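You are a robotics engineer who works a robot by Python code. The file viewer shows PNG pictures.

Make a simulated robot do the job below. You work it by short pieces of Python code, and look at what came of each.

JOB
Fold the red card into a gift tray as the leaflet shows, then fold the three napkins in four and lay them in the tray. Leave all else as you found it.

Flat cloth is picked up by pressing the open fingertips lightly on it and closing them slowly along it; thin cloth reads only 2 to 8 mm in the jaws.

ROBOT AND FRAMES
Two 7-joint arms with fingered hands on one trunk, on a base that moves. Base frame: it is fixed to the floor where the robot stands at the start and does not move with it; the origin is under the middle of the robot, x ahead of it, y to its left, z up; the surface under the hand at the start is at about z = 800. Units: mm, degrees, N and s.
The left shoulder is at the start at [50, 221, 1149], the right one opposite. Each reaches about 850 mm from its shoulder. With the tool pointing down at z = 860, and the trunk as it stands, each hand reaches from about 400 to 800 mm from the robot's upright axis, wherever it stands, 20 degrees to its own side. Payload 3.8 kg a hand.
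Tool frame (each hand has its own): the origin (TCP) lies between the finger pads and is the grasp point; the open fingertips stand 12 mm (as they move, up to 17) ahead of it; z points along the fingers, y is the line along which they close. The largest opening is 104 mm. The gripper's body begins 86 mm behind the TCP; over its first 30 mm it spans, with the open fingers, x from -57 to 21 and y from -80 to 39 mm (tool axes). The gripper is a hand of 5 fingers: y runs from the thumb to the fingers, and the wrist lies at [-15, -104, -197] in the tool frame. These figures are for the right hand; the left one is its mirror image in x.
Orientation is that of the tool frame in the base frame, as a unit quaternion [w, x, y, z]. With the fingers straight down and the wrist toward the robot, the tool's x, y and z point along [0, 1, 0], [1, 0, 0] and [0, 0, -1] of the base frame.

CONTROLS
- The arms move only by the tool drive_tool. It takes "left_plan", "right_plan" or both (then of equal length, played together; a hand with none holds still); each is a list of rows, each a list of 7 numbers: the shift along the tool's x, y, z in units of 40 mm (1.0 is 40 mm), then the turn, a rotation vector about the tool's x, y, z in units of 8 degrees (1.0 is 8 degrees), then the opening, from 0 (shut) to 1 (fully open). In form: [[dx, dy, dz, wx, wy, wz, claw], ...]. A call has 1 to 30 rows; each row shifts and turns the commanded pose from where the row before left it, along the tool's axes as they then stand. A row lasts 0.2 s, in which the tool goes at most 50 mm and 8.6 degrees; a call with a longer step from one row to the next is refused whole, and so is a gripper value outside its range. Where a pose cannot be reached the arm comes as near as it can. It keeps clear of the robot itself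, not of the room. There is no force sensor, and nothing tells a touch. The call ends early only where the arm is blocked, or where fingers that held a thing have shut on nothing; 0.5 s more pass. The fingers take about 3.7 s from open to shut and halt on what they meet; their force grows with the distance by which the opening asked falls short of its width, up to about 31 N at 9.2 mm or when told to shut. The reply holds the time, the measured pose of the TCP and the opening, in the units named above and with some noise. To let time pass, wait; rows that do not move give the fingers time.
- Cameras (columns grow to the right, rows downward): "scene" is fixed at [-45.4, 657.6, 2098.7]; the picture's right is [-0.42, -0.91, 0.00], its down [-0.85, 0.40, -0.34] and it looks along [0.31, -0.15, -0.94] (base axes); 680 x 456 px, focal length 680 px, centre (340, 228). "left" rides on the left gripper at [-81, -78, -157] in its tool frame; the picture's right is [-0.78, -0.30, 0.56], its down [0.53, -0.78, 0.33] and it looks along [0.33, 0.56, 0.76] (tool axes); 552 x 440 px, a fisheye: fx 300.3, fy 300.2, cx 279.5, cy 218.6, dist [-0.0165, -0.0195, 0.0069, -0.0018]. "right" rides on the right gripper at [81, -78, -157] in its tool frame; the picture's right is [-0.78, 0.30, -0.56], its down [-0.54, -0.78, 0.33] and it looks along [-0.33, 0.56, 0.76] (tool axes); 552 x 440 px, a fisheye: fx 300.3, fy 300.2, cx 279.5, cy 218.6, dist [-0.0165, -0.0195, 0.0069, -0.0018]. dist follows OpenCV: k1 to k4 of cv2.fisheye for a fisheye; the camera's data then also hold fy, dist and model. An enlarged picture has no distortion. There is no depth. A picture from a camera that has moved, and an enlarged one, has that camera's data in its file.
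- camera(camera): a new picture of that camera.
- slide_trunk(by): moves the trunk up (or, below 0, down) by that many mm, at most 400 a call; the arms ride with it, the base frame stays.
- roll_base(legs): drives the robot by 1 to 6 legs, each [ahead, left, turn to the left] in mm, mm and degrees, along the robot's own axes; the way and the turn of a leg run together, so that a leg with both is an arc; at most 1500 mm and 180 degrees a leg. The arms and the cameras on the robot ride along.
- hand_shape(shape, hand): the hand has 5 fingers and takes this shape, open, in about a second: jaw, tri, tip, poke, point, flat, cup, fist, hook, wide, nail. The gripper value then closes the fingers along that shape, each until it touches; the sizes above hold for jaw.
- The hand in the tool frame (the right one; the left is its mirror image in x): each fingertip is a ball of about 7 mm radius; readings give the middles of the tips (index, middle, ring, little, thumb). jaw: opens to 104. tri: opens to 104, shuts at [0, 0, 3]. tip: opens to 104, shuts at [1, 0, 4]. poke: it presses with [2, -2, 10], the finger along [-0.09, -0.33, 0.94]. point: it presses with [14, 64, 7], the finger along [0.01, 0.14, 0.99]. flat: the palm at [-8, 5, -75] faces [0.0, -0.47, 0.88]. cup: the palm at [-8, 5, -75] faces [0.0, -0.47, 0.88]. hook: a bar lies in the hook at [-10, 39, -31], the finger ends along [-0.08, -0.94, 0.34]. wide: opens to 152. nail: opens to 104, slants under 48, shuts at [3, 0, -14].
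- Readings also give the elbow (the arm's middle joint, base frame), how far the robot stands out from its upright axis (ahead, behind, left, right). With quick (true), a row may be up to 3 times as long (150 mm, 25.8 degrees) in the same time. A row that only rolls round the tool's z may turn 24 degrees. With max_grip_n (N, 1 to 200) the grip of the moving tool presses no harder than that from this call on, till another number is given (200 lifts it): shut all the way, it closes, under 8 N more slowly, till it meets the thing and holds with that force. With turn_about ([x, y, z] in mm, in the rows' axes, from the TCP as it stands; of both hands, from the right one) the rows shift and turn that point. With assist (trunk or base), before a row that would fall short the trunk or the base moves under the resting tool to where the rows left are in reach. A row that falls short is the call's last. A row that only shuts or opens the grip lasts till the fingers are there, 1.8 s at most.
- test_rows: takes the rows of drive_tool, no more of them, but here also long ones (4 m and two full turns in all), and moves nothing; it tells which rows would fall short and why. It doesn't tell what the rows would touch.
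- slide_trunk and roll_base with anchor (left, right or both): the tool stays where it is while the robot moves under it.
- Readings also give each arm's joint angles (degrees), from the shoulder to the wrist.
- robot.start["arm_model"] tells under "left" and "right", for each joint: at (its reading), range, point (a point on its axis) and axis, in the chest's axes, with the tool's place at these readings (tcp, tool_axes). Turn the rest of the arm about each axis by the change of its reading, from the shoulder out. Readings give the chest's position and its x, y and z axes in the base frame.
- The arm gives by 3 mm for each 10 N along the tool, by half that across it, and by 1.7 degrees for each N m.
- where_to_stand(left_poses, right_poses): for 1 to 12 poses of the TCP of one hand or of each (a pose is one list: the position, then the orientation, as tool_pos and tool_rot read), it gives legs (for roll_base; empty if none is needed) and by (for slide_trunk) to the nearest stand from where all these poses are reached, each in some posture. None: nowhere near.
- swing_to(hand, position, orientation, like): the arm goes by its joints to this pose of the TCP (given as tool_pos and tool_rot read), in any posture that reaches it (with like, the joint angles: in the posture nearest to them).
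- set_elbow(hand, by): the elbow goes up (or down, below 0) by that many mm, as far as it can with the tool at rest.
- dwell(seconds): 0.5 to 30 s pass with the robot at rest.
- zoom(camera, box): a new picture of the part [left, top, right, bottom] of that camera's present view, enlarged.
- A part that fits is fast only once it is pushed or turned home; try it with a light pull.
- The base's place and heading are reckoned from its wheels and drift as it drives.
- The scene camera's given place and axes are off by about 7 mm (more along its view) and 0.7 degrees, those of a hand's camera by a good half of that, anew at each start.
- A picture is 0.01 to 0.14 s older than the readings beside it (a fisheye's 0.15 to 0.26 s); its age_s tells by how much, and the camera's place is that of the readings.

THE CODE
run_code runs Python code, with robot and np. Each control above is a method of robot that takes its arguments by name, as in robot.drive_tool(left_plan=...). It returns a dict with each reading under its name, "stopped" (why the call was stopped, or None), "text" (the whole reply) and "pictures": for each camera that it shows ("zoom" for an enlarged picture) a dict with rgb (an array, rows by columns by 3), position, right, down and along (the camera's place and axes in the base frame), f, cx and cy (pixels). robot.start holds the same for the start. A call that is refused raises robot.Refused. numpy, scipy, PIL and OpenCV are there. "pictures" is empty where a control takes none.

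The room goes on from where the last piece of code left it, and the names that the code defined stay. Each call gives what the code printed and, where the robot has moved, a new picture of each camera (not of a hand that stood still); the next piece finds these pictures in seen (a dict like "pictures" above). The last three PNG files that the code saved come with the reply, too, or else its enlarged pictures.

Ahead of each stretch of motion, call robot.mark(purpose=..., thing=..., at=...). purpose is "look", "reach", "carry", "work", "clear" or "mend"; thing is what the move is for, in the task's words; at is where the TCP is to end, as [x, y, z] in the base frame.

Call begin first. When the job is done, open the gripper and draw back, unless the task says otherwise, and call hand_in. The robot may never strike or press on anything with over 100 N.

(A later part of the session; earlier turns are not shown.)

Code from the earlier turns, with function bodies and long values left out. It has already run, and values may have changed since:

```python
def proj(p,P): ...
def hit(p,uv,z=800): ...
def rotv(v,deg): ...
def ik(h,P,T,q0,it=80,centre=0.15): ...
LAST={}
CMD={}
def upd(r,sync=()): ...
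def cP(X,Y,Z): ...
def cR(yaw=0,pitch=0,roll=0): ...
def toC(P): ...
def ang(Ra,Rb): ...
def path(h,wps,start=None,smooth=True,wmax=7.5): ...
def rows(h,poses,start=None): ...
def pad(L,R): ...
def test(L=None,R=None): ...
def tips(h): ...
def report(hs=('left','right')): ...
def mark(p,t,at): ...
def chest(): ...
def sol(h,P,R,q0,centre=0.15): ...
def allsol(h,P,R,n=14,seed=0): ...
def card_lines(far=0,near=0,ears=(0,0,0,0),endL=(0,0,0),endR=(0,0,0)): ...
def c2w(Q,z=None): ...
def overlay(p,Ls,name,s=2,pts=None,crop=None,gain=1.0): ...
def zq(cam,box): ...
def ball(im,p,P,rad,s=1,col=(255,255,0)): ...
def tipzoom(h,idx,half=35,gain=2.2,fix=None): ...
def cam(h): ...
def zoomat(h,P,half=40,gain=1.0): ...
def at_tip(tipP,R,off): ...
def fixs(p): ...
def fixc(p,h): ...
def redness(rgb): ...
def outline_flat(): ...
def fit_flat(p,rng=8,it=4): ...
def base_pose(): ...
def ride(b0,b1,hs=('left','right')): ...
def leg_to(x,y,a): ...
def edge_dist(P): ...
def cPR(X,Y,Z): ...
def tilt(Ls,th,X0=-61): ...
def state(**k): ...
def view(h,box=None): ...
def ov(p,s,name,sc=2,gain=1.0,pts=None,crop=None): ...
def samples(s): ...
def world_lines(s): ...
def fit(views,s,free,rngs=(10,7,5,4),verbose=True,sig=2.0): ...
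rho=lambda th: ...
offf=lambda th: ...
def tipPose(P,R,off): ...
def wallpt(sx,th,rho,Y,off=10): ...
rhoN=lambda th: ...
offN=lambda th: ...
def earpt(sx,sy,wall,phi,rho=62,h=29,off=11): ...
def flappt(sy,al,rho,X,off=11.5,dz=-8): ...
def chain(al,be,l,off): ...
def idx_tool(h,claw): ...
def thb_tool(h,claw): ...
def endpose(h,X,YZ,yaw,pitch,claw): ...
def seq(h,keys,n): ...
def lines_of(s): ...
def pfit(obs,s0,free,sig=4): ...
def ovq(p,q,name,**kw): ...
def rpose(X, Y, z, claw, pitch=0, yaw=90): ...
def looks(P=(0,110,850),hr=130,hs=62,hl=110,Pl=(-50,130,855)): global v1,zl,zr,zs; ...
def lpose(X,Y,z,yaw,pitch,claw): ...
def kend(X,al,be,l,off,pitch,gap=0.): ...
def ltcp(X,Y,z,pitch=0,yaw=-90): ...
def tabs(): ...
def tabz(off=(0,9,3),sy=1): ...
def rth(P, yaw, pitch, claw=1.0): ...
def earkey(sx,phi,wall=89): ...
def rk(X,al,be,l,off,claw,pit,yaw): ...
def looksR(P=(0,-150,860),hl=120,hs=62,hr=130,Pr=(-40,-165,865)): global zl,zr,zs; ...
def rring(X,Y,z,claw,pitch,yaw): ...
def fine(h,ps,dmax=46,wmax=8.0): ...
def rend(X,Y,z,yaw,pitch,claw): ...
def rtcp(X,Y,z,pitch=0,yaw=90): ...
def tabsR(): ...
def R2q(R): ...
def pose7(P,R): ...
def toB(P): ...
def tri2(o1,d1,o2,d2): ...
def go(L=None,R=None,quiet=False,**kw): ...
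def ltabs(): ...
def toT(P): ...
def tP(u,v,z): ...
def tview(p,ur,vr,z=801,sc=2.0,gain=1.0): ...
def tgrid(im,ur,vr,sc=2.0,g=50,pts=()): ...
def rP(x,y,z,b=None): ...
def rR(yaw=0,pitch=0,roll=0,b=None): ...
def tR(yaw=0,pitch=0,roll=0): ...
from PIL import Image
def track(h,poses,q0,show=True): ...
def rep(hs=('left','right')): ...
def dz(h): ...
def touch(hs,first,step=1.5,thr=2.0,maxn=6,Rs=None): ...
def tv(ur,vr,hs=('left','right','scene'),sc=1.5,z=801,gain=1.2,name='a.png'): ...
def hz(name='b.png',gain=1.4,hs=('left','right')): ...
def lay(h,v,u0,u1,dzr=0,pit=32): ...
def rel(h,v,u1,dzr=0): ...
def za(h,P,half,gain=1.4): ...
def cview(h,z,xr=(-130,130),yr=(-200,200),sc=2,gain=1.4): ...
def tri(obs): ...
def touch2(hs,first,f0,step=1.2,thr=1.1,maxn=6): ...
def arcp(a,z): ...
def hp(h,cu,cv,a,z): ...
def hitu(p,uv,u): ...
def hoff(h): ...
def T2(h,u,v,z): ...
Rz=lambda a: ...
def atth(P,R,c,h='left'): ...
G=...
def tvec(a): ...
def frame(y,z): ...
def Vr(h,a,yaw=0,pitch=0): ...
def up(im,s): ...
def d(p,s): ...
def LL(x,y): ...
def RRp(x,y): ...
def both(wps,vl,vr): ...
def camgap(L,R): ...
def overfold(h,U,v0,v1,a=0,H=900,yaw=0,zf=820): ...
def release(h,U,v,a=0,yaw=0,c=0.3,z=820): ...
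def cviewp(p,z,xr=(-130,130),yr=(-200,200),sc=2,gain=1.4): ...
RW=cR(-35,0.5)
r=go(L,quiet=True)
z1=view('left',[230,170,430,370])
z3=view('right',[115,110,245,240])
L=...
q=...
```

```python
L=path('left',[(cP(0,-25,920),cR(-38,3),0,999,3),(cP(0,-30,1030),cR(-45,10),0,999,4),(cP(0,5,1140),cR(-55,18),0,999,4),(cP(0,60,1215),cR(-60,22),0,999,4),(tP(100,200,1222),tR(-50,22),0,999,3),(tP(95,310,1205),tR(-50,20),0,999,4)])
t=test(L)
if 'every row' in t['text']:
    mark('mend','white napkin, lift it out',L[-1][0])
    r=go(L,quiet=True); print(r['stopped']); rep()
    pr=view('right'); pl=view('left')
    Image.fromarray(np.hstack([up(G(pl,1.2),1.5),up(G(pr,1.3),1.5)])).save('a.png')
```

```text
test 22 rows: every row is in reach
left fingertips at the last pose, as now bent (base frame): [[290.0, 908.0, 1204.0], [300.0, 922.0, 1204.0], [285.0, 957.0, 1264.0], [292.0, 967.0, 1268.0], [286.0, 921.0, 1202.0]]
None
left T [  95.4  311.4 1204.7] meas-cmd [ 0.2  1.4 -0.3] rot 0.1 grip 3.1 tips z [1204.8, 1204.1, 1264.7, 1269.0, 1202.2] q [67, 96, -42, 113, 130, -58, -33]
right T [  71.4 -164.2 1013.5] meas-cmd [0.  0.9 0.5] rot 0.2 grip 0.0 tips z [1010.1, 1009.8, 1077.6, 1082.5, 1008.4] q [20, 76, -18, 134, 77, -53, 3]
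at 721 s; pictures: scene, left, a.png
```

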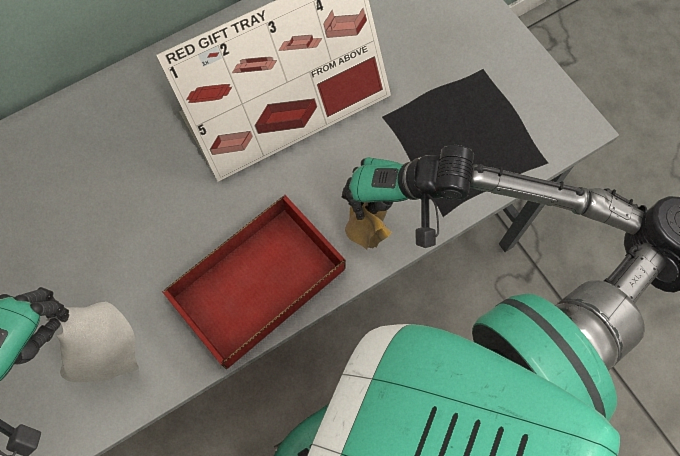

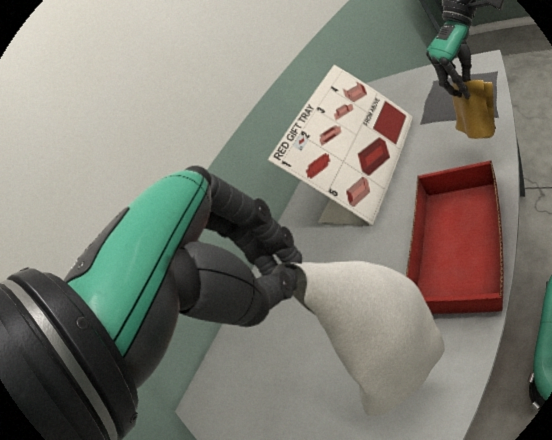

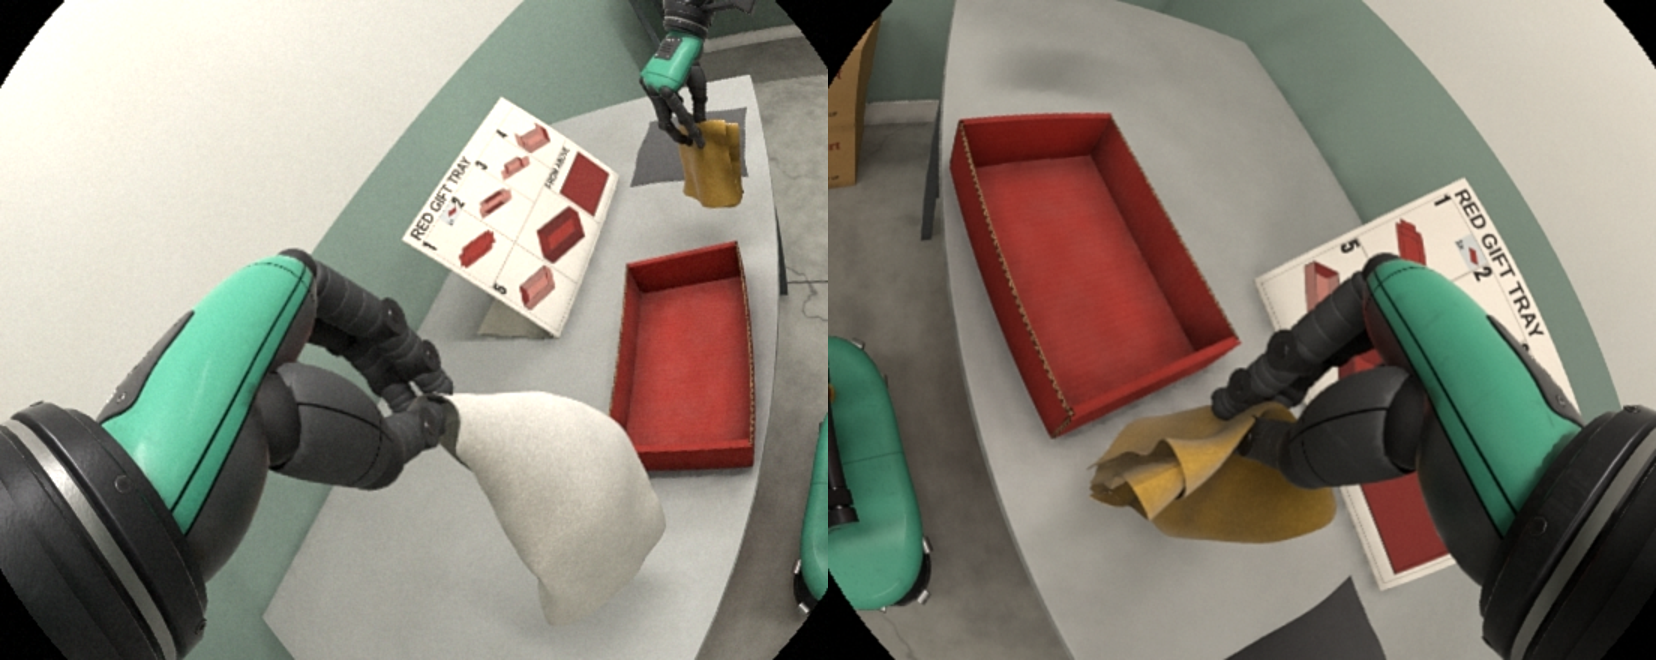

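```python
def cP2(h,X,Y,Z): return cP(X,Y,Z)+(tvec(hoff(h)) if h=='right' else 0)
def layin(h,Yf,sgn,zf=826,X=0):
    # fold end ends at Yf, free end toward sgn*Y
    pts=[(40,1005,8,5),(84,975,12,3),(90,930,17,3),(80,896,24,3),(50,858,30,3),(18,834,34,3),(0,zf,35,2)]
    return path(h,[(cP2(h,X,Yf+sgn*dy,z+(zf-826)),cR(90*sgn,p),0,999,n) for dy,z,p,n in pts])
R=path('right',[(cP2('right',-10,-70,1015),cR(68,8),0,999,5)])
st=CMD['right']; CMD['right']=R[-1][:2]; R+=layin('right',20,1); CMD['right']=st
print(camgap(path('left',[(None,None,0,999,1)]),R)); t=test(None,R)
q=np.array(LAST['right_joint angles'])
for P,Rm,c in R[1::3]+[R[-1]]:
    q,e,m,el=sol('right',P,Rm,q); print(np.round(q).astype(int),round(e,1),toT(el),toC(P+Rm@np.array([-15,-104,-197])))
```

```text
[553, 540, 526, 512, 498, 476, 457, 440, 427, 417, 407, 402, 405, 415, 427, 441, 456, 473, 491, 511, 534, 556, 574, 592, 608, 619, 629]
test 27 rows: every row is in reach
right fingertips at the last pose, as now bent (base frame): [[329.0, 679.0, 829.0], [348.0, 690.0, 830.0], [376.0, 649.0, 882.0], [388.0, 649.0, 886.0], [343.0, 677.0, 823.0]]
[ 39  60 -34 126  79 -63  -8] 0.0 [-193.3 -451.2 1107. ] [-120.9 -250.  1195.9]
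[ 58  43 -51 109  87 -68 -24] 0.0 [-109.4 -389.3 1102.4] [ -41.7 -188.9 1200.1]
[ 66  29 -60  98  90 -68 -32] 0.0 [ -61.1 -325.6 1109.5] [  -4.3 -106.6 1196.2]
[ 68  18 -64  88  93 -68 -40] 0.0 [ -42.  -272.8 1108.2] [  18.5  -48.2 1180.3]
[ 62  15 -63  85  90 -63 -45] 0.0 [ -52.8 -256.5 1079.2] [  18.2  -32.9 1132.2]
[ 53  15 -59  82  91 -61 -54] 0.0 [ -76.2 -254.2 1043.7] [  18.2  -47.2 1074.1]
[ 44  14 -52  78  94 -62 -67] 0.0 [-104.8 -255.1 1012.7] [  18.2  -79.9 1019. ]
[ 37  14 -44  73  98 -66 -80] 0.0 [-128.9 -255.7  992.3] [  18.2 -124.4  967.3]
[ 34  14 -38  68 100 -71 -88] 0.0 [-139.3 -257.   985. ] [  18.2 -161.   937.2]
[ 34  14 -37  67 100 -72 -89] 0.0 [-141.  -257.9  984.1] [  18.2 -170.6  932.2]
at 723 s; pictures: scene
```

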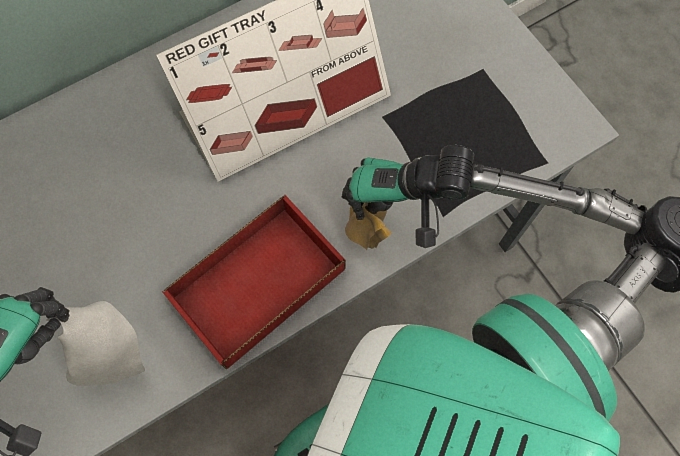

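```python
mark('carry','yellow napkin',R[-1][0])
Rrest=R[16:]
r=go(None,R[:16],quiet=True); print(r['stopped']); rep(('right',)); print(toC(LAST['right_tool_pos']))
z1=view('left',[400,150,530,320]); z3=view('right',[150,180,380,410])
Image.fromarray(np.hstack([up(G(z1,1.3),1.5),up(G(z3,1.6),1.5)])).save('c.png')
```

```text
None
right T [ 97.9 155.9 934.2] meas-cmd [ 0.1  1.  -0.3] rot 0.2 grip 0.0 tips z [930.8, 931.3, 995.7, 1000.3, 928.1] q [49, 10, -52, 83, 82, -68, -51]
[  3.6 118.5 934.2]
at 727 s; pictures: scene, right, c.png
```

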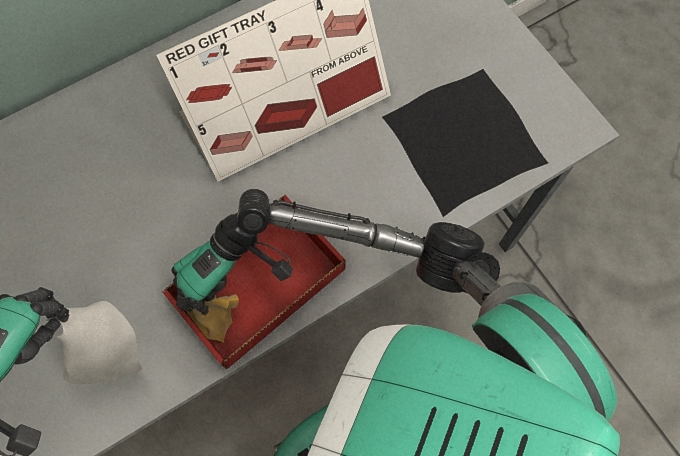

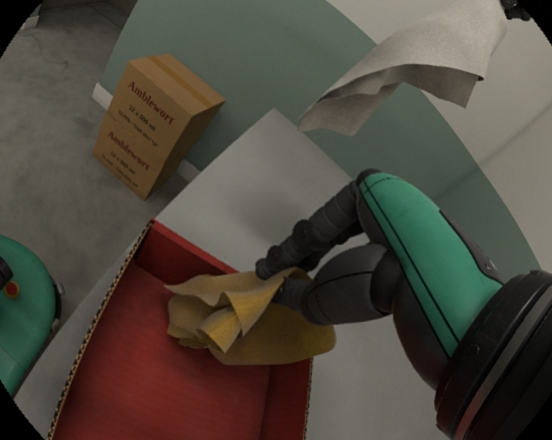

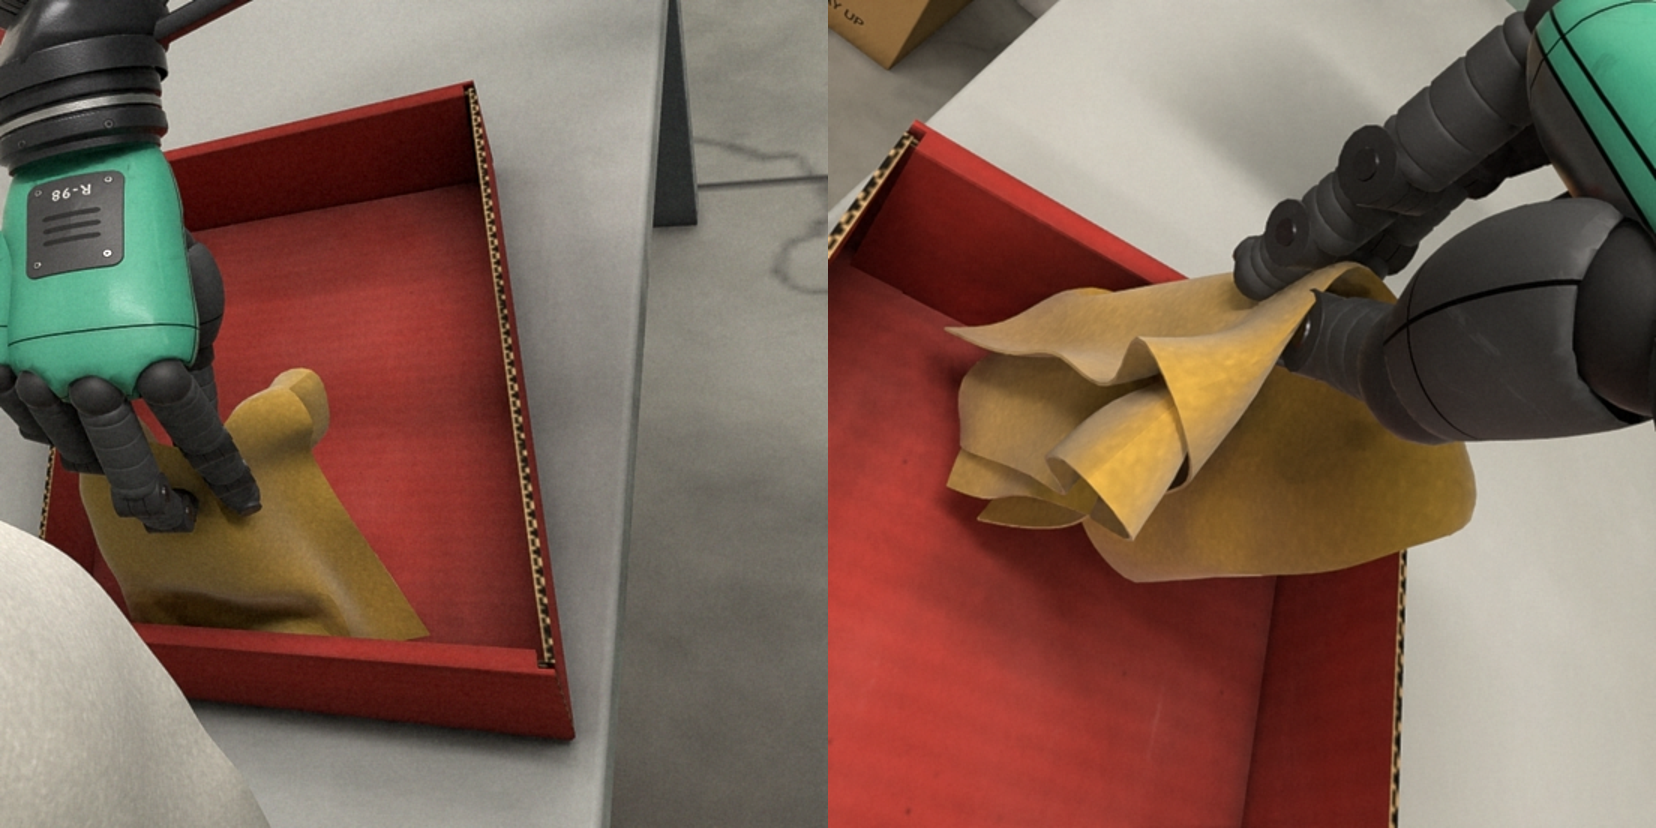

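```python
zs=view('scene',[170,275,260,365]); Image.fromarray(up(G(zs,1.5),1.8)).save('a.png')
for uv in [(945,328),(962,380),(948,485),(977,520),(1135,582),(1130,540),(1475,490)]:
    p=d((uv[0]-828,uv[1]),1.5)
    print(uv,[toC(hit(z3,p,z)).tolist() for z in (805,820,835,880,920)], [np.round(proj(zs,hit(z3,p,z))[0]*1.8).tolist() for z in (805,820,835,880,920)])
```

```text
(945, 328) [[-48.3, 135.6, 805.0], [-50.5, 127.0, 820.0], [-52.6, 118.4, 835.0], [-59.1, 92.7, 880.0], [-64.8, 69.9, 920.0]] [[654.0, 680.0], [682.0, 648.0], [710.0, 615.0], [797.0, 513.0], [879.0, 416.0]]
(962, 380) [[-36.7, 123.0, 805.0], [-39.6, 115.1, 820.0], [-42.4, 107.3, 835.0], [-51.0, 83.9, 880.0], [-58.5, 63.0, 920.0]] [[668.0, 599.0], [695.0, 571.0], [722.0, 543.0], [807.0, 453.0], [886.0, 369.0]]
(948, 485) [[-27.5, 93.9, 805.0], [-30.9, 87.8, 820.0], [-34.3, 81.7, 835.0], [-44.5, 63.5, 880.0], [-53.6, 47.3, 920.0]] [[752.0, 476.0], [774.0, 454.0], [796.0, 432.0], [867.0, 363.0], [935.0, 298.0]]
(977, 520) [[-16.1, 88.4, 805.0], [-20.2, 82.7, 820.0], [-24.2, 76.9, 835.0], [-36.5, 59.6, 880.0], [-47.3, 44.3, 920.0]] [[739.0, 419.0], [762.0, 400.0], [785.0, 381.0], [858.0, 321.0], [927.0, 264.0]]
(1135, 582) [[36.0, 89.5, 805.0], [28.8, 83.7, 820.0], [21.7, 77.9, 835.0], [0.1, 60.4, 880.0], [-19.1, 44.9, 920.0]] [[585.0, 240.0], [615.0, 230.0], [646.0, 220.0], [743.0, 189.0], [834.0, 159.0]]
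(1130, 540) [[30.8, 100.1, 805.0], [24.0, 93.6, 820.0], [17.1, 87.2, 835.0], [-3.5, 67.8, 880.0], [-21.9, 50.6, 920.0]] [[560.0, 290.0], [592.0, 278.0], [624.0, 265.0], [725.0, 226.0], [820.0, 188.0]]
(1475, 490) [[184.5, 177.7, 805.0], [168.4, 166.6, 820.0], [152.4, 155.5, 835.0], [104.3, 122.3, 880.0], [61.5, 92.7, 920.0]] [[-156.0, -5.0], [-90.0, -3.0], [-23.0, -0.0], [189.0, 7.0], [390.0, 14.0]]
at 727 s; pictures: a.png
```

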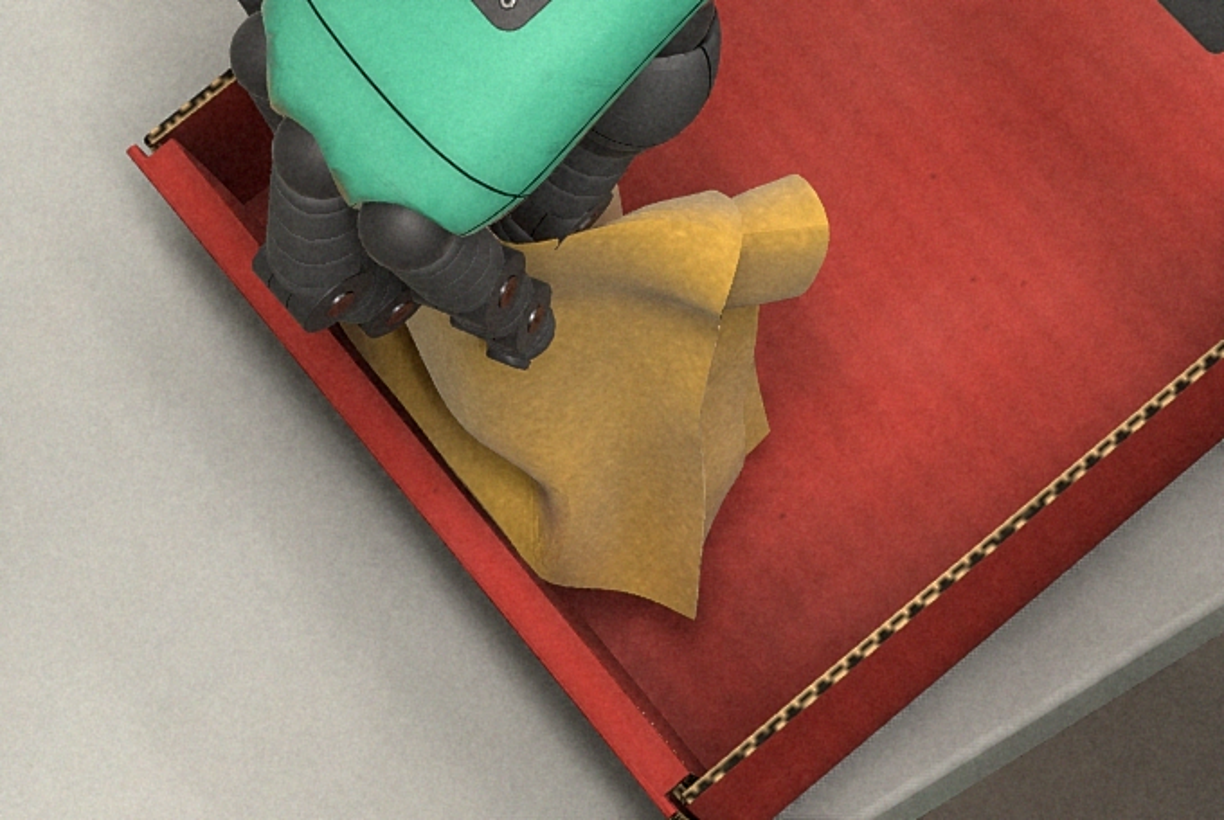

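```python
def layup(h,Yf,sgn,zf=826,X=0,yc=15):
    # hollow (thumb) side up: the hand travels toward sgn*Y and ends at Yf
    pts=[(-98,935,-4,2),(-84,905,-13,3),(-52,864,-24,3),(-22,838,-32,3),(0,zf,-35,2)]
    return [(cP2(h,X,Yf+sgn*dy,z+(zf-826)),cR((90-yc)*sgn,p),0,999,n) for dy,z,p,n in pts]
R=path('right',[(cP2('right',0,70,952),cR(87,13),0,999,2),(cP2('right',0,-50,960),cR(79,4),0,999,4),(cP2('right',0,-100,955),cR(75,-1),0,999,3)]+layup('right',-6,1))
t=test(None,R)
q=np.array(LAST['right_joint angles'])
for P,Rm,c in R[1::3]+[R[-1]]:
    q,e,m,el=sol('right',P,Rm,q); print(np.round(q).astype(int),round(e,1),toT(el),'wrist',toC(P+Rm@np.array([-15,-104,-197])),'cam',toC(P+Rm@np.array([81,-78,-157])))
print(camgap(path('left',[(None,None,0,999,1)]),R))
```

```text
test 22 rows: every row is in reach
right fingertips at the last pose, as now bent (base frame): [[337.0, 654.0, 829.0], [358.0, 658.0, 824.0], [371.0, 691.0, 887.0], [383.0, 694.0, 891.0], [350.0, 647.0, 832.0]]
[ 56  19 -58  90  86 -66 -44] 0.0 [ -70.2 -278.9 1061.4] wrist [  10.6  -68.6 1125.1] cam [ -83.5  -29.3 1091.9]
[ 59  33 -59  97  89 -68 -39] 0.0 [ -82.5 -343.9 1089.2] wrist [-1.1000e+00 -1.4190e+02  1.1484e+03] cam [ -91.3  -97.  1111.7]
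[ 62  42 -61 100  90 -69 -38] 0.0 [ -96.5 -380.2 1111.4] wrist [  -7.2 -189.5 1157.9] cam [ -94.3 -141.1 1118.3]
[ 64  42 -65  98  88 -69 -36] 0.0 [ -94.9 -381.2 1116.2] wrist [  -5.6 -187.2 1143.3] cam [ -92.3 -140.  1101.6]
[ 68  36 -74  95  82 -71 -30] 0.0 [ -72.8 -354.8 1121.6] wrist [   2.9 -141.4 1124.8] cam [ -85.6 -100.7 1080. ]
[ 71  25 -82  86  75 -75 -24] 0.0 [ -45.9 -300.1 1120.1] wrist [  13.8  -68.7 1090.8] cam [ -76.9  -36.6 1043.7]
[ 72  14 -87  77  72 -78 -20] 0.0 [ -33.1 -245.1 1116.8] wrist [  21.9   -8.6 1064.7] cam [ -70.6   17.  1017. ]
[ 72   7 -89  70  70 -79 -20] 0.0 [ -32.  -212.  1112.3] wrist [  24.9   24.6 1051.5] cam [ -68.3   47.8 1003.8]
[439, 445, 457, 475, 493, 507, 520, 531, 533, 535, 537, 530, 521, 512, 501, 489, 478, 470, 463, 455, 449, 443]
at 727 s; pictures: scene
```

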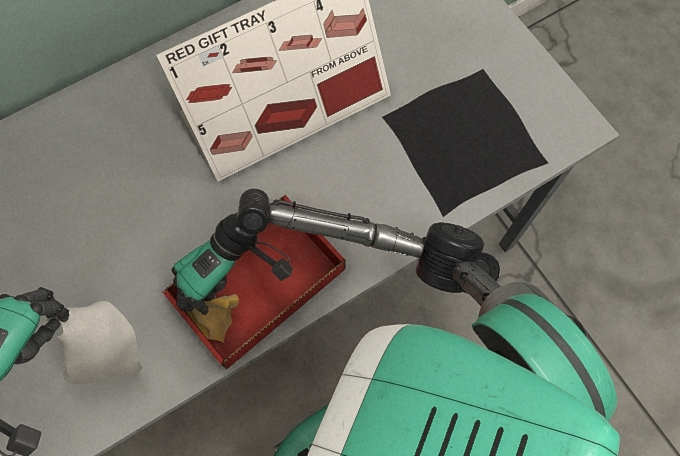

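```python
mark('carry','yellow napkin',R[-1][0])
r=go(None,R,quiet=True); print(r['stopped']); rep(('right',)); print(toC(LAST['right_tool_pos']))
zs=view('scene',[215,200,355,320]); z3=view('right',[130,190,380,440]); z1=view('left',[400,140,530,320])
Image.fromarray(np.hstack([up(G(z1,1.3),1.5),up(G(z3,1.6),1.5)])).save('c.png'); Image.fromarray(up(G(zs,1.5),1.5)).save('a.png')
```

```text
None
right T [115.9  41.2 830.9] meas-cmd [0.2 0.8 0.4] rot 0.3 grip 0.0 tips z [828.6, 825.0, 886.1, 891.5, 831.9] q [60, 5, -71, 70, 54, -89, -25]
[  3.6   2.4 830.9]
at 732 s; pictures: scene, right, c.png, a.png
```

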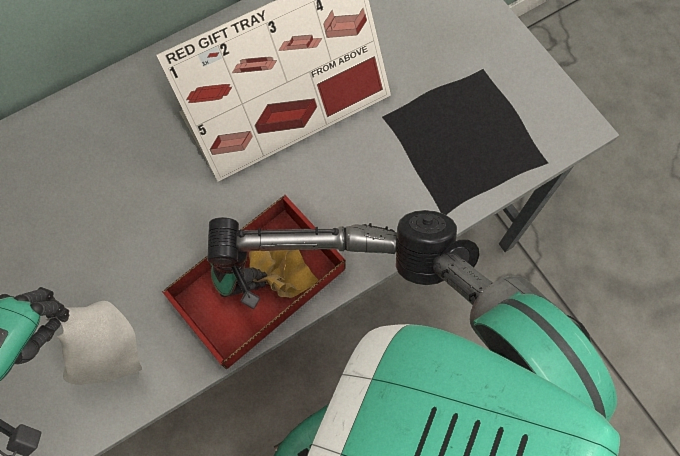

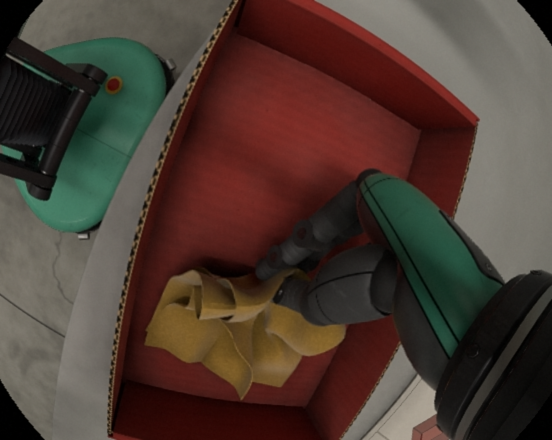

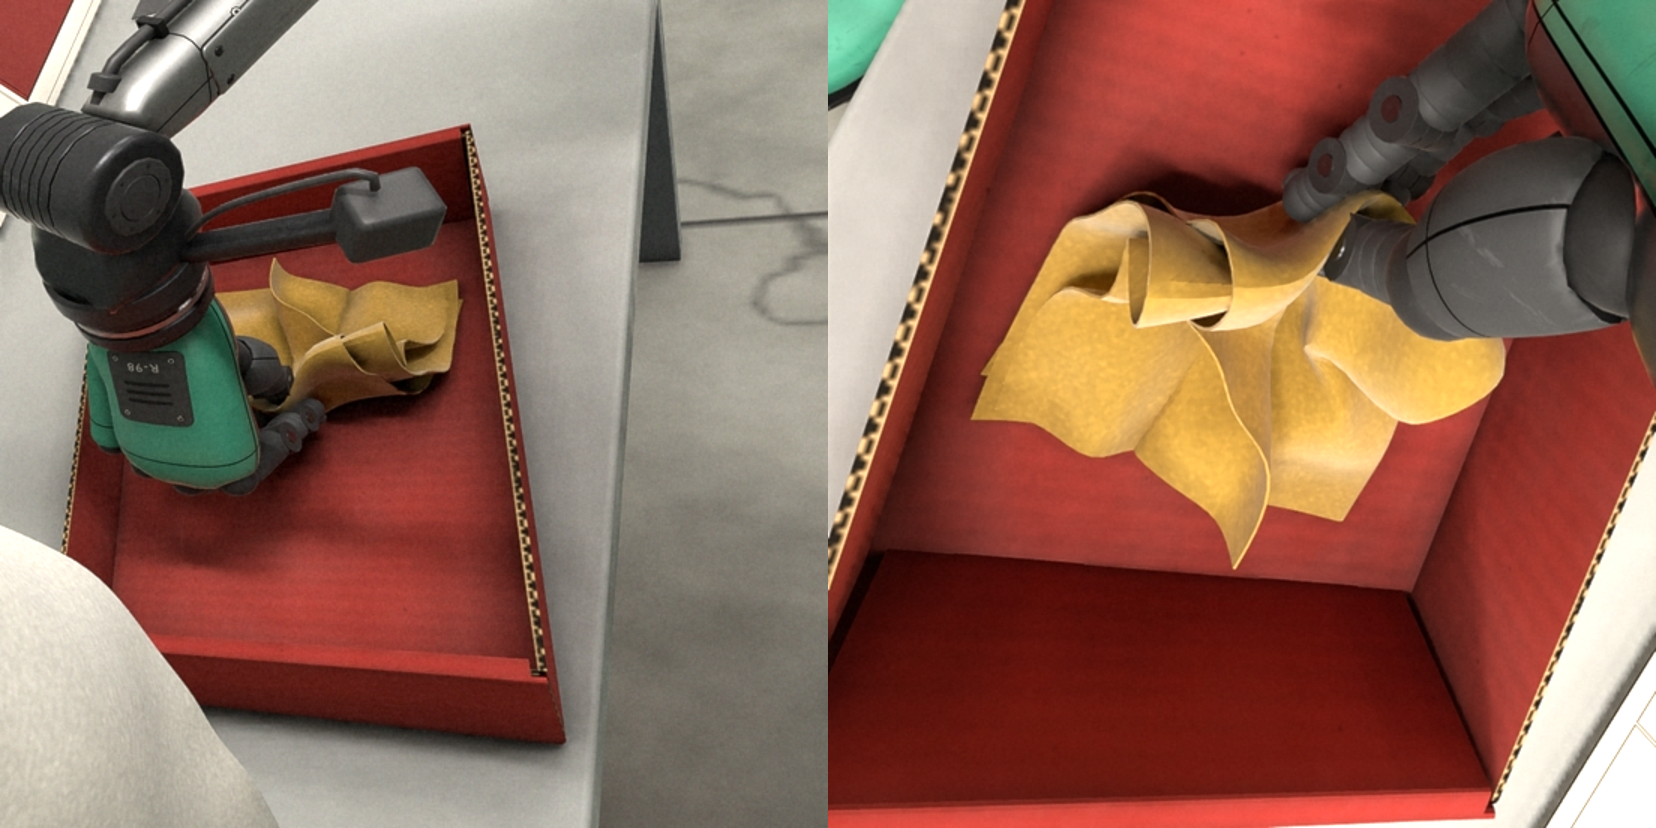

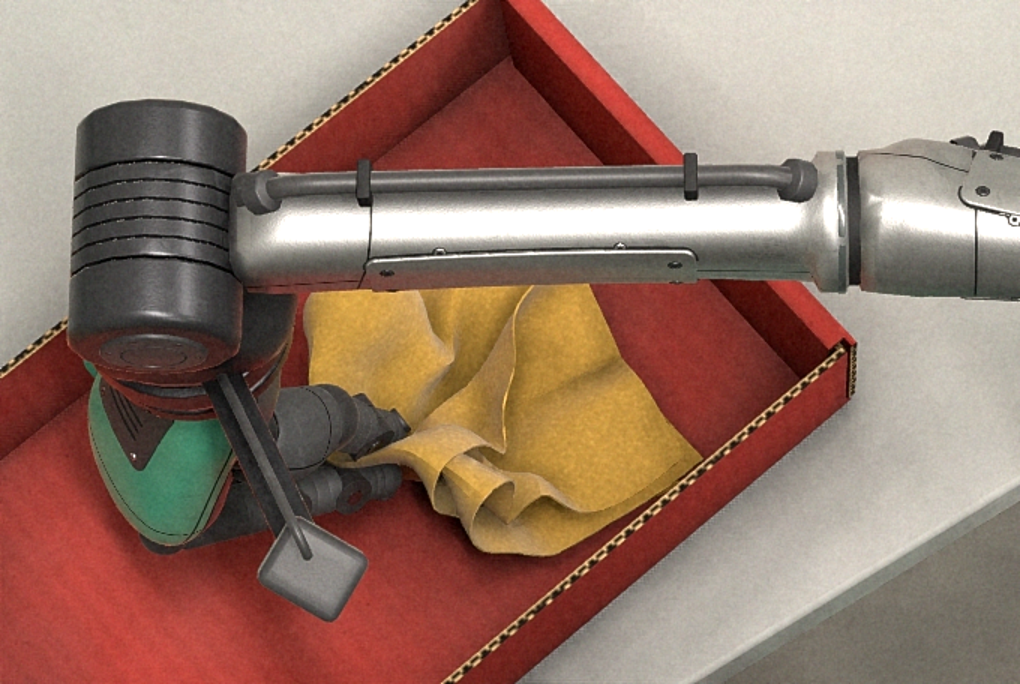

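```python
for nm,l,rr in [('top corner',(275,258),(1235,568)),('2nd corner',(457,280),(973,418)),('fold end inner',(385,322),(1138,327)),('crease end',(349,290),(1135,452))]:
    X,e=tri([(z1,d(l,1.5)),(z3,d((rr[0]-828,rr[1]),1.5))]); print(nm,toC(X),e)
for nm,s,rr in [('fold end inner',(515,486),(1138,327)),('fold end outer',(488,452),(1215,330)),('2nd',(700,460),(973,418))]:
    X,e=tri([(zs,d(s,1.5)),(z3,d((rr[0]-828,rr[1]),1.5))]); print(nm,toC(X),e)
Image.fromarray(np.hstack([cview('right',806,(-110,110),(-160,60),3,1.6),cview('scene',806,(-110,110),(-160,60),3,1.4)])).save('a.png')
```

```text
top corner [ -5.5 -88.5 852.9] [0.1, 0.1]
2nd corner [ -73.9 -110.7  782.1] [2.3, 2.3]
fold end inner [-50.4 -29.6 859.1] [2.0, 2.0]
crease end [-33.6 -77.5 830.3] [1.2, 1.2]
fold end inner [-46.5 -33.8 853.1] [0.8, 0.8]
fold end outer [-28.1 -35.6 843.7] [0.1, 0.1]
2nd [-70.5 -92.4 807.9] [2.0, 2.0]
at 732 s; pictures: a.png
```

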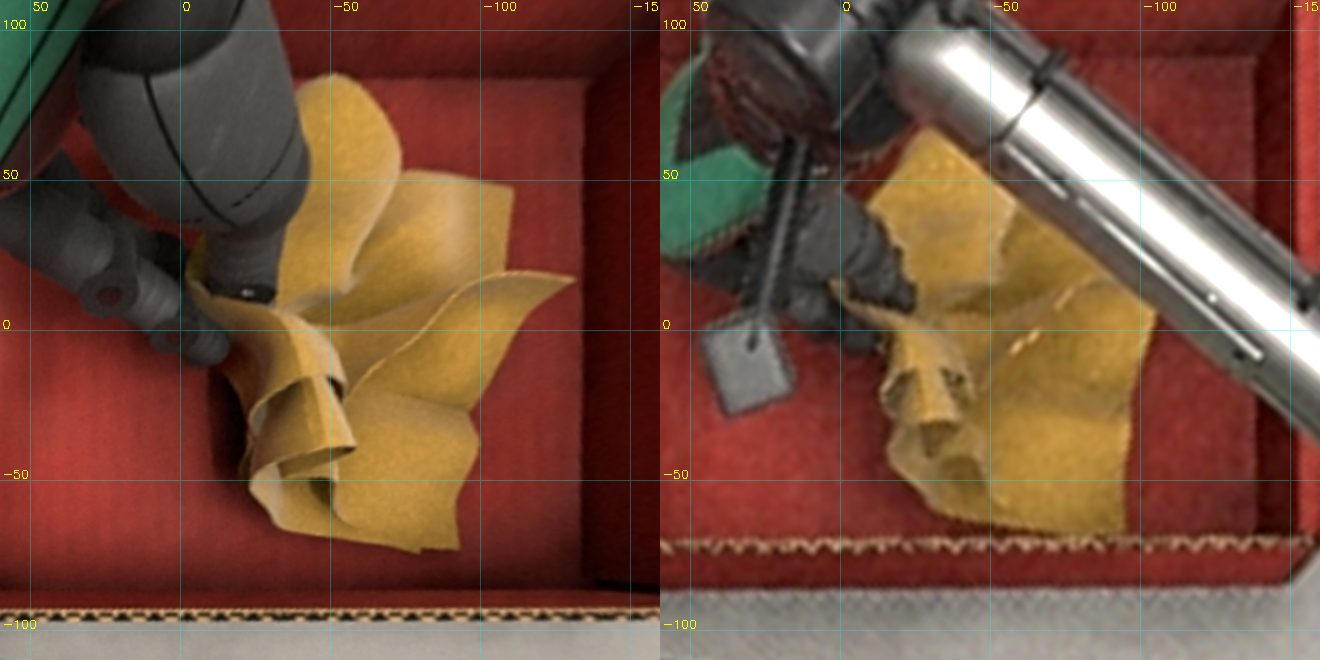

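```python
Rt=rotv(cP(0,1,0)-cP(0,0,0),-15)@cR(50,-48)
print('tool x',np.round([Rt[:,0]@(cP(1,0,0)-cP(0,0,0)),Rt[:,0]@(cP(0,1,0)-cP(0,0,0)),Rt[2,0]],2))
R=path('right',[(cP2('right',-3,4,825),Rt,0,999,6)])
t=test(None,R)
P,Rm,c=R[-1]; print('tips',toC(P+np.array(LAST['right_fingertips'])@Rm.T),'wrist',toC(P+Rm@np.array([-15,-104,-197])),'knuckles',toC(P+np.array([[20,45,-60],[-10,45,-60],[-55,35,-60],[-57,39,-100],[21,39,-100],[9,22,-15]])@Rm.T))
```

```text
tool x [-0.74  0.64 -0.2 ]
test 6 rows: every row is in reach
right fingertips at the last pose, as now bent (base frame): [[332.0, 667.0, 826.0], [353.0, 661.0, 825.0], [370.0, 693.0, 887.0], [381.0, 691.0, 894.0], [340.0, 656.0, 832.0]]
tips [[ -9.5  16.6 825.2]
 [  8.9   4.8 825.7]
 [ 35.2  31.3 886.5]
 [ 44.5  25.6 894.1]
 [ -4.3   4.2 831.3]] wrist [   4.9   60.8 1047.2] knuckles [[ 30.1  81.7 844.4]
 [ 52.3  62.4 850.4]
 [ 79.5  28.3 865.4]
 [ 94.9  51.9 894.1]
 [ 37.2 102.  878.7]
 [ 11.2  37.2 825.9]]
at 732 s; pictures: scene
```

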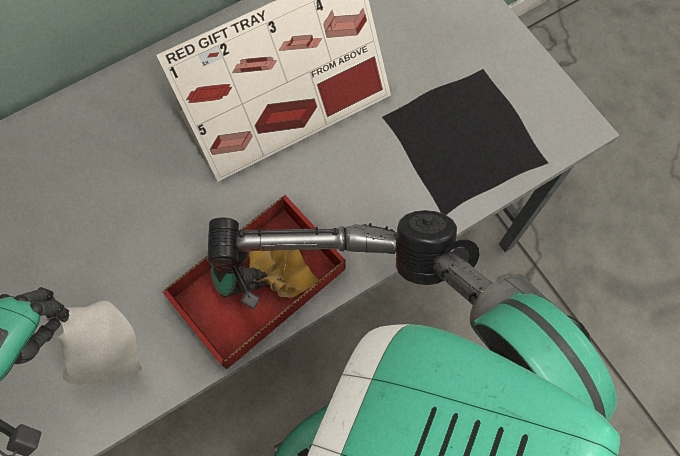

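```python
Rt=rotv(cP(0,1,0)-cP(0,0,0),-22)@cR(58,-44)
R=path('right',[(cP2('right',-6,4,826),Rt,0,999,6)])
t=test(None,R)
P,Rm,c=R[-1]; print('wrist',toC(P+Rm@np.array([-15,-104,-197])),'cam',toC(P+Rm@np.array([81,-78,-157])),'knuckles',toC(P+np.array([[20,45,-60],[-55,45,-45],[-55,35,-60],[-57,39,-100],[21,39,-100],[9,22,-15]])@Rm.T))
if 'every row' in t['text']:
    r=go(None,R,quiet=True); print(r['stopped']); rep(('right',))
    zs=view('scene',[215,200,355,320]); z3=view('right',[130,190,380,440]); z1=view('left',[400,140,530,320])
    Image.fromarray(np.hstack([up(G(z1,1.3),1.5),up(G(z3,1.6),1.5)])).save('c.png'); Image.fromarray(up(G(zs,1.5),1.5)).save('a.png')
```

```text
test 6 rows: every row is in reach
right fingertips at the last pose, as now bent (base frame): [[329.0, 665.0, 825.0], [351.0, 662.0, 828.0], [353.0, 692.0, 893.0], [363.0, 691.0, 902.0], [338.0, 655.0, 833.0]]
wrist [ -40.7   56.3 1046. ] cam [-103.1   99.4  970.2] knuckles [[ 13.4  85.  849.9]
 [ 71.3  36.4 861.6]
 [ 66.2  39.1 878.7]
 [ 73.1  64.1 909.5]
 [ 11.8 105.4 884.8]
 [  4.7  38.6 828.7]]
None
right T [108.5  50.2 830.5] meas-cmd [0.2 0.9 0. ] rot 0.3 grip 0.0 tips z [824.7, 828.1, 892.2, 901.3, 831.6] q [58, 7, -78, 83, 35, -89, 5]
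at 734 s; pictures: scene, right, c.png, a.png
```

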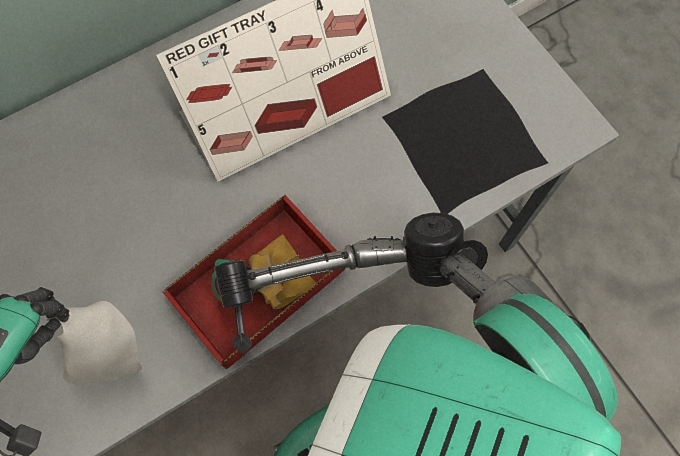

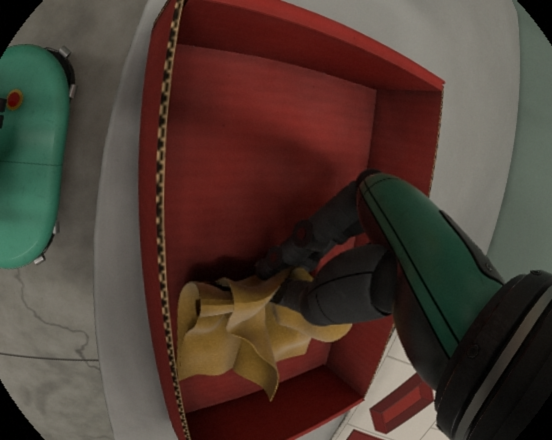

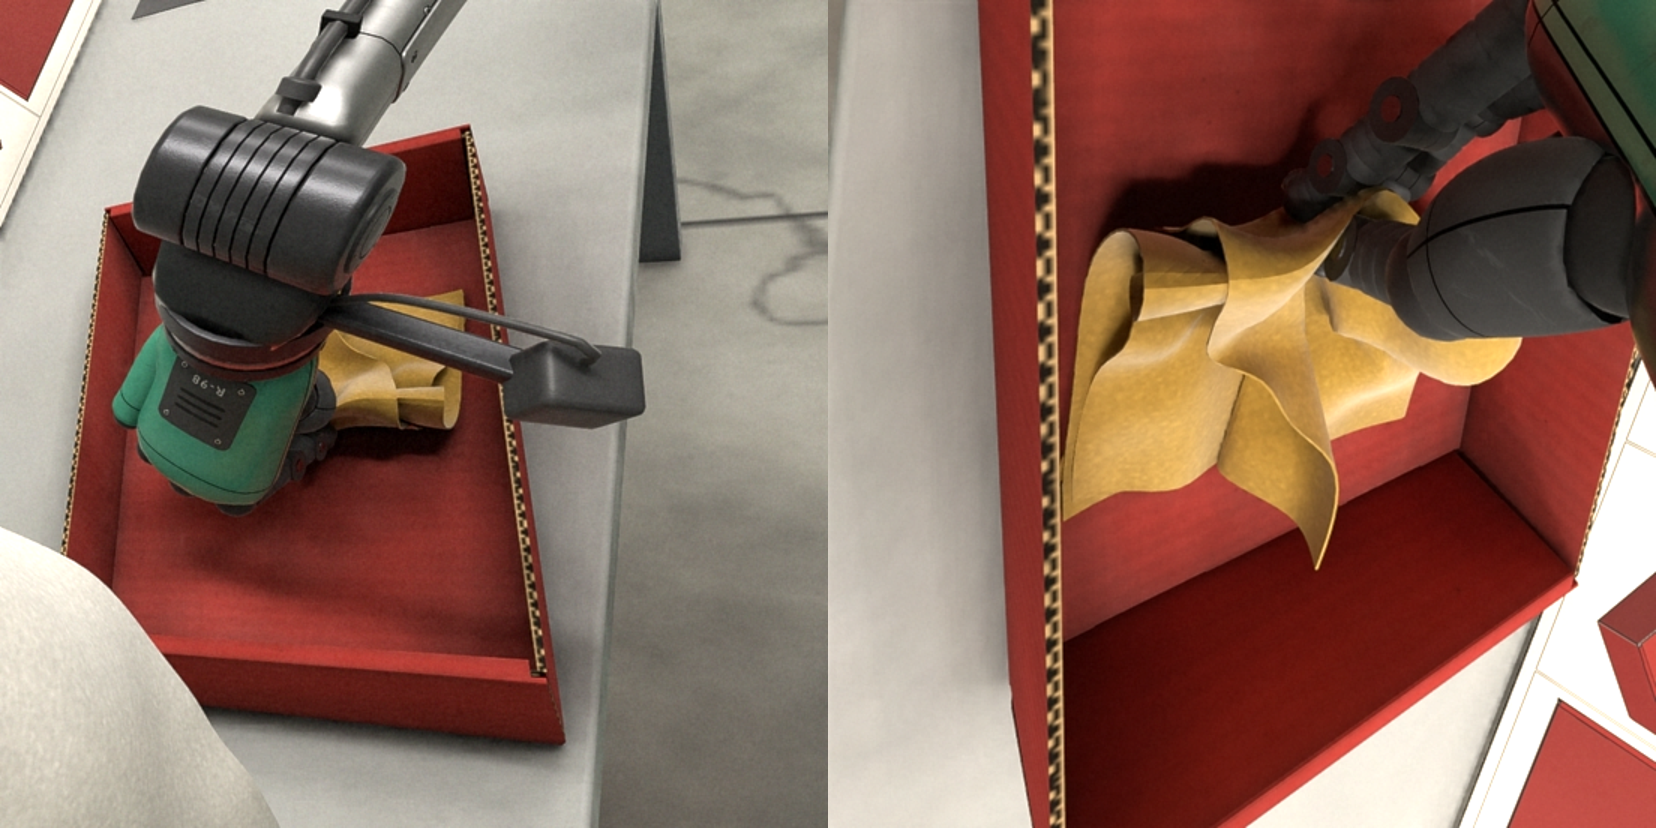

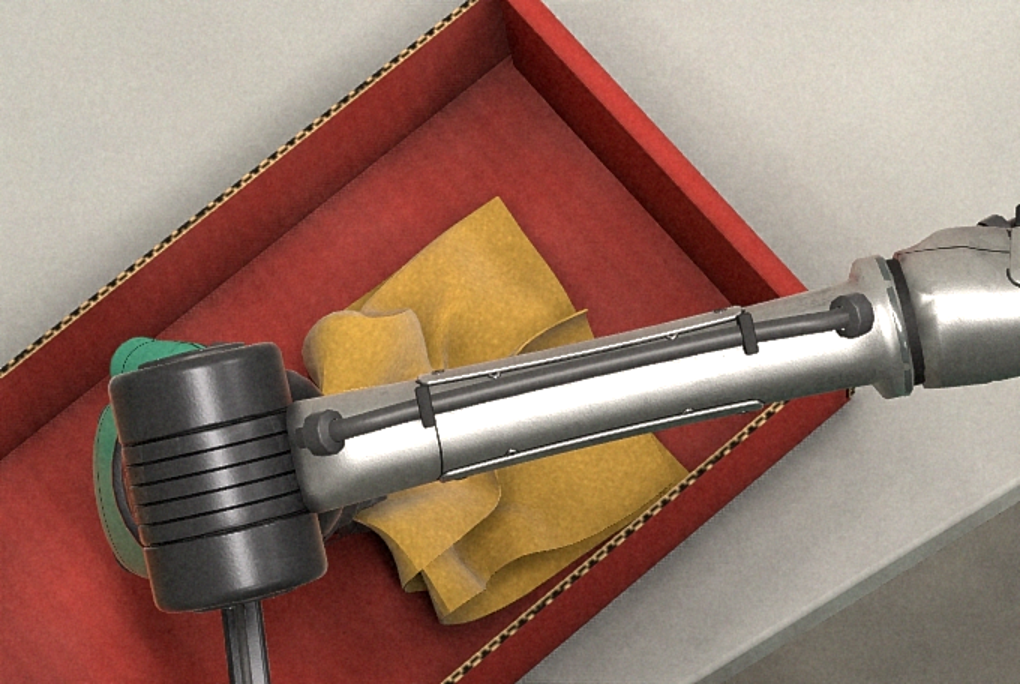

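```python
R=path('right',[(cP2('right',-6,9,826),Rt,0.14,999,3),(cP2('right',-6,24,828),Rt,0.24,999,3),(cP2('right',-6,42,840),Rt,0.28,999,2),(cP2('right',-10,45,905),cR(55,-15),0.3,999,5)])
t=test(None,R)
if 'every row' in t['text']:
    mark('clear','yellow napkin',R[-1][0])
    r=go(None,R,quiet=True); print(r['stopped']); rep(('right',))
    zs=view('scene',[215,200,355,320]); z3=view('right',[130,190,380,440]); z1=view('left',[400,140,530,320])
    Image.fromarray(np.hstack([up(G(z1,1.3),1.5),up(G(z3,1.6),1.5)])).save('c.png'); Image.fromarray(up(G(zs,1.5),1.5)).save('a.png')
```

```text
test 13 rows: every row is in reach
right fingertips at the last pose, as now bent (base frame): [[312.0, 705.0, 907.0], [334.0, 702.0, 904.0], [351.0, 707.0, 974.0], [362.0, 704.0, 979.0], [322.0, 693.0, 908.0]]
None
right T [ 98.4  90.5 909.7] meas-cmd [0.4 1.3 0.2] rot 0.3 grip 32.9 tips z [900.6, 899.8, 965.5, 972.0, 914.2] q [55, 12, -61, 92, 51, -84, 0]
at 737 s; pictures: scene, right, c.png, a.png
```

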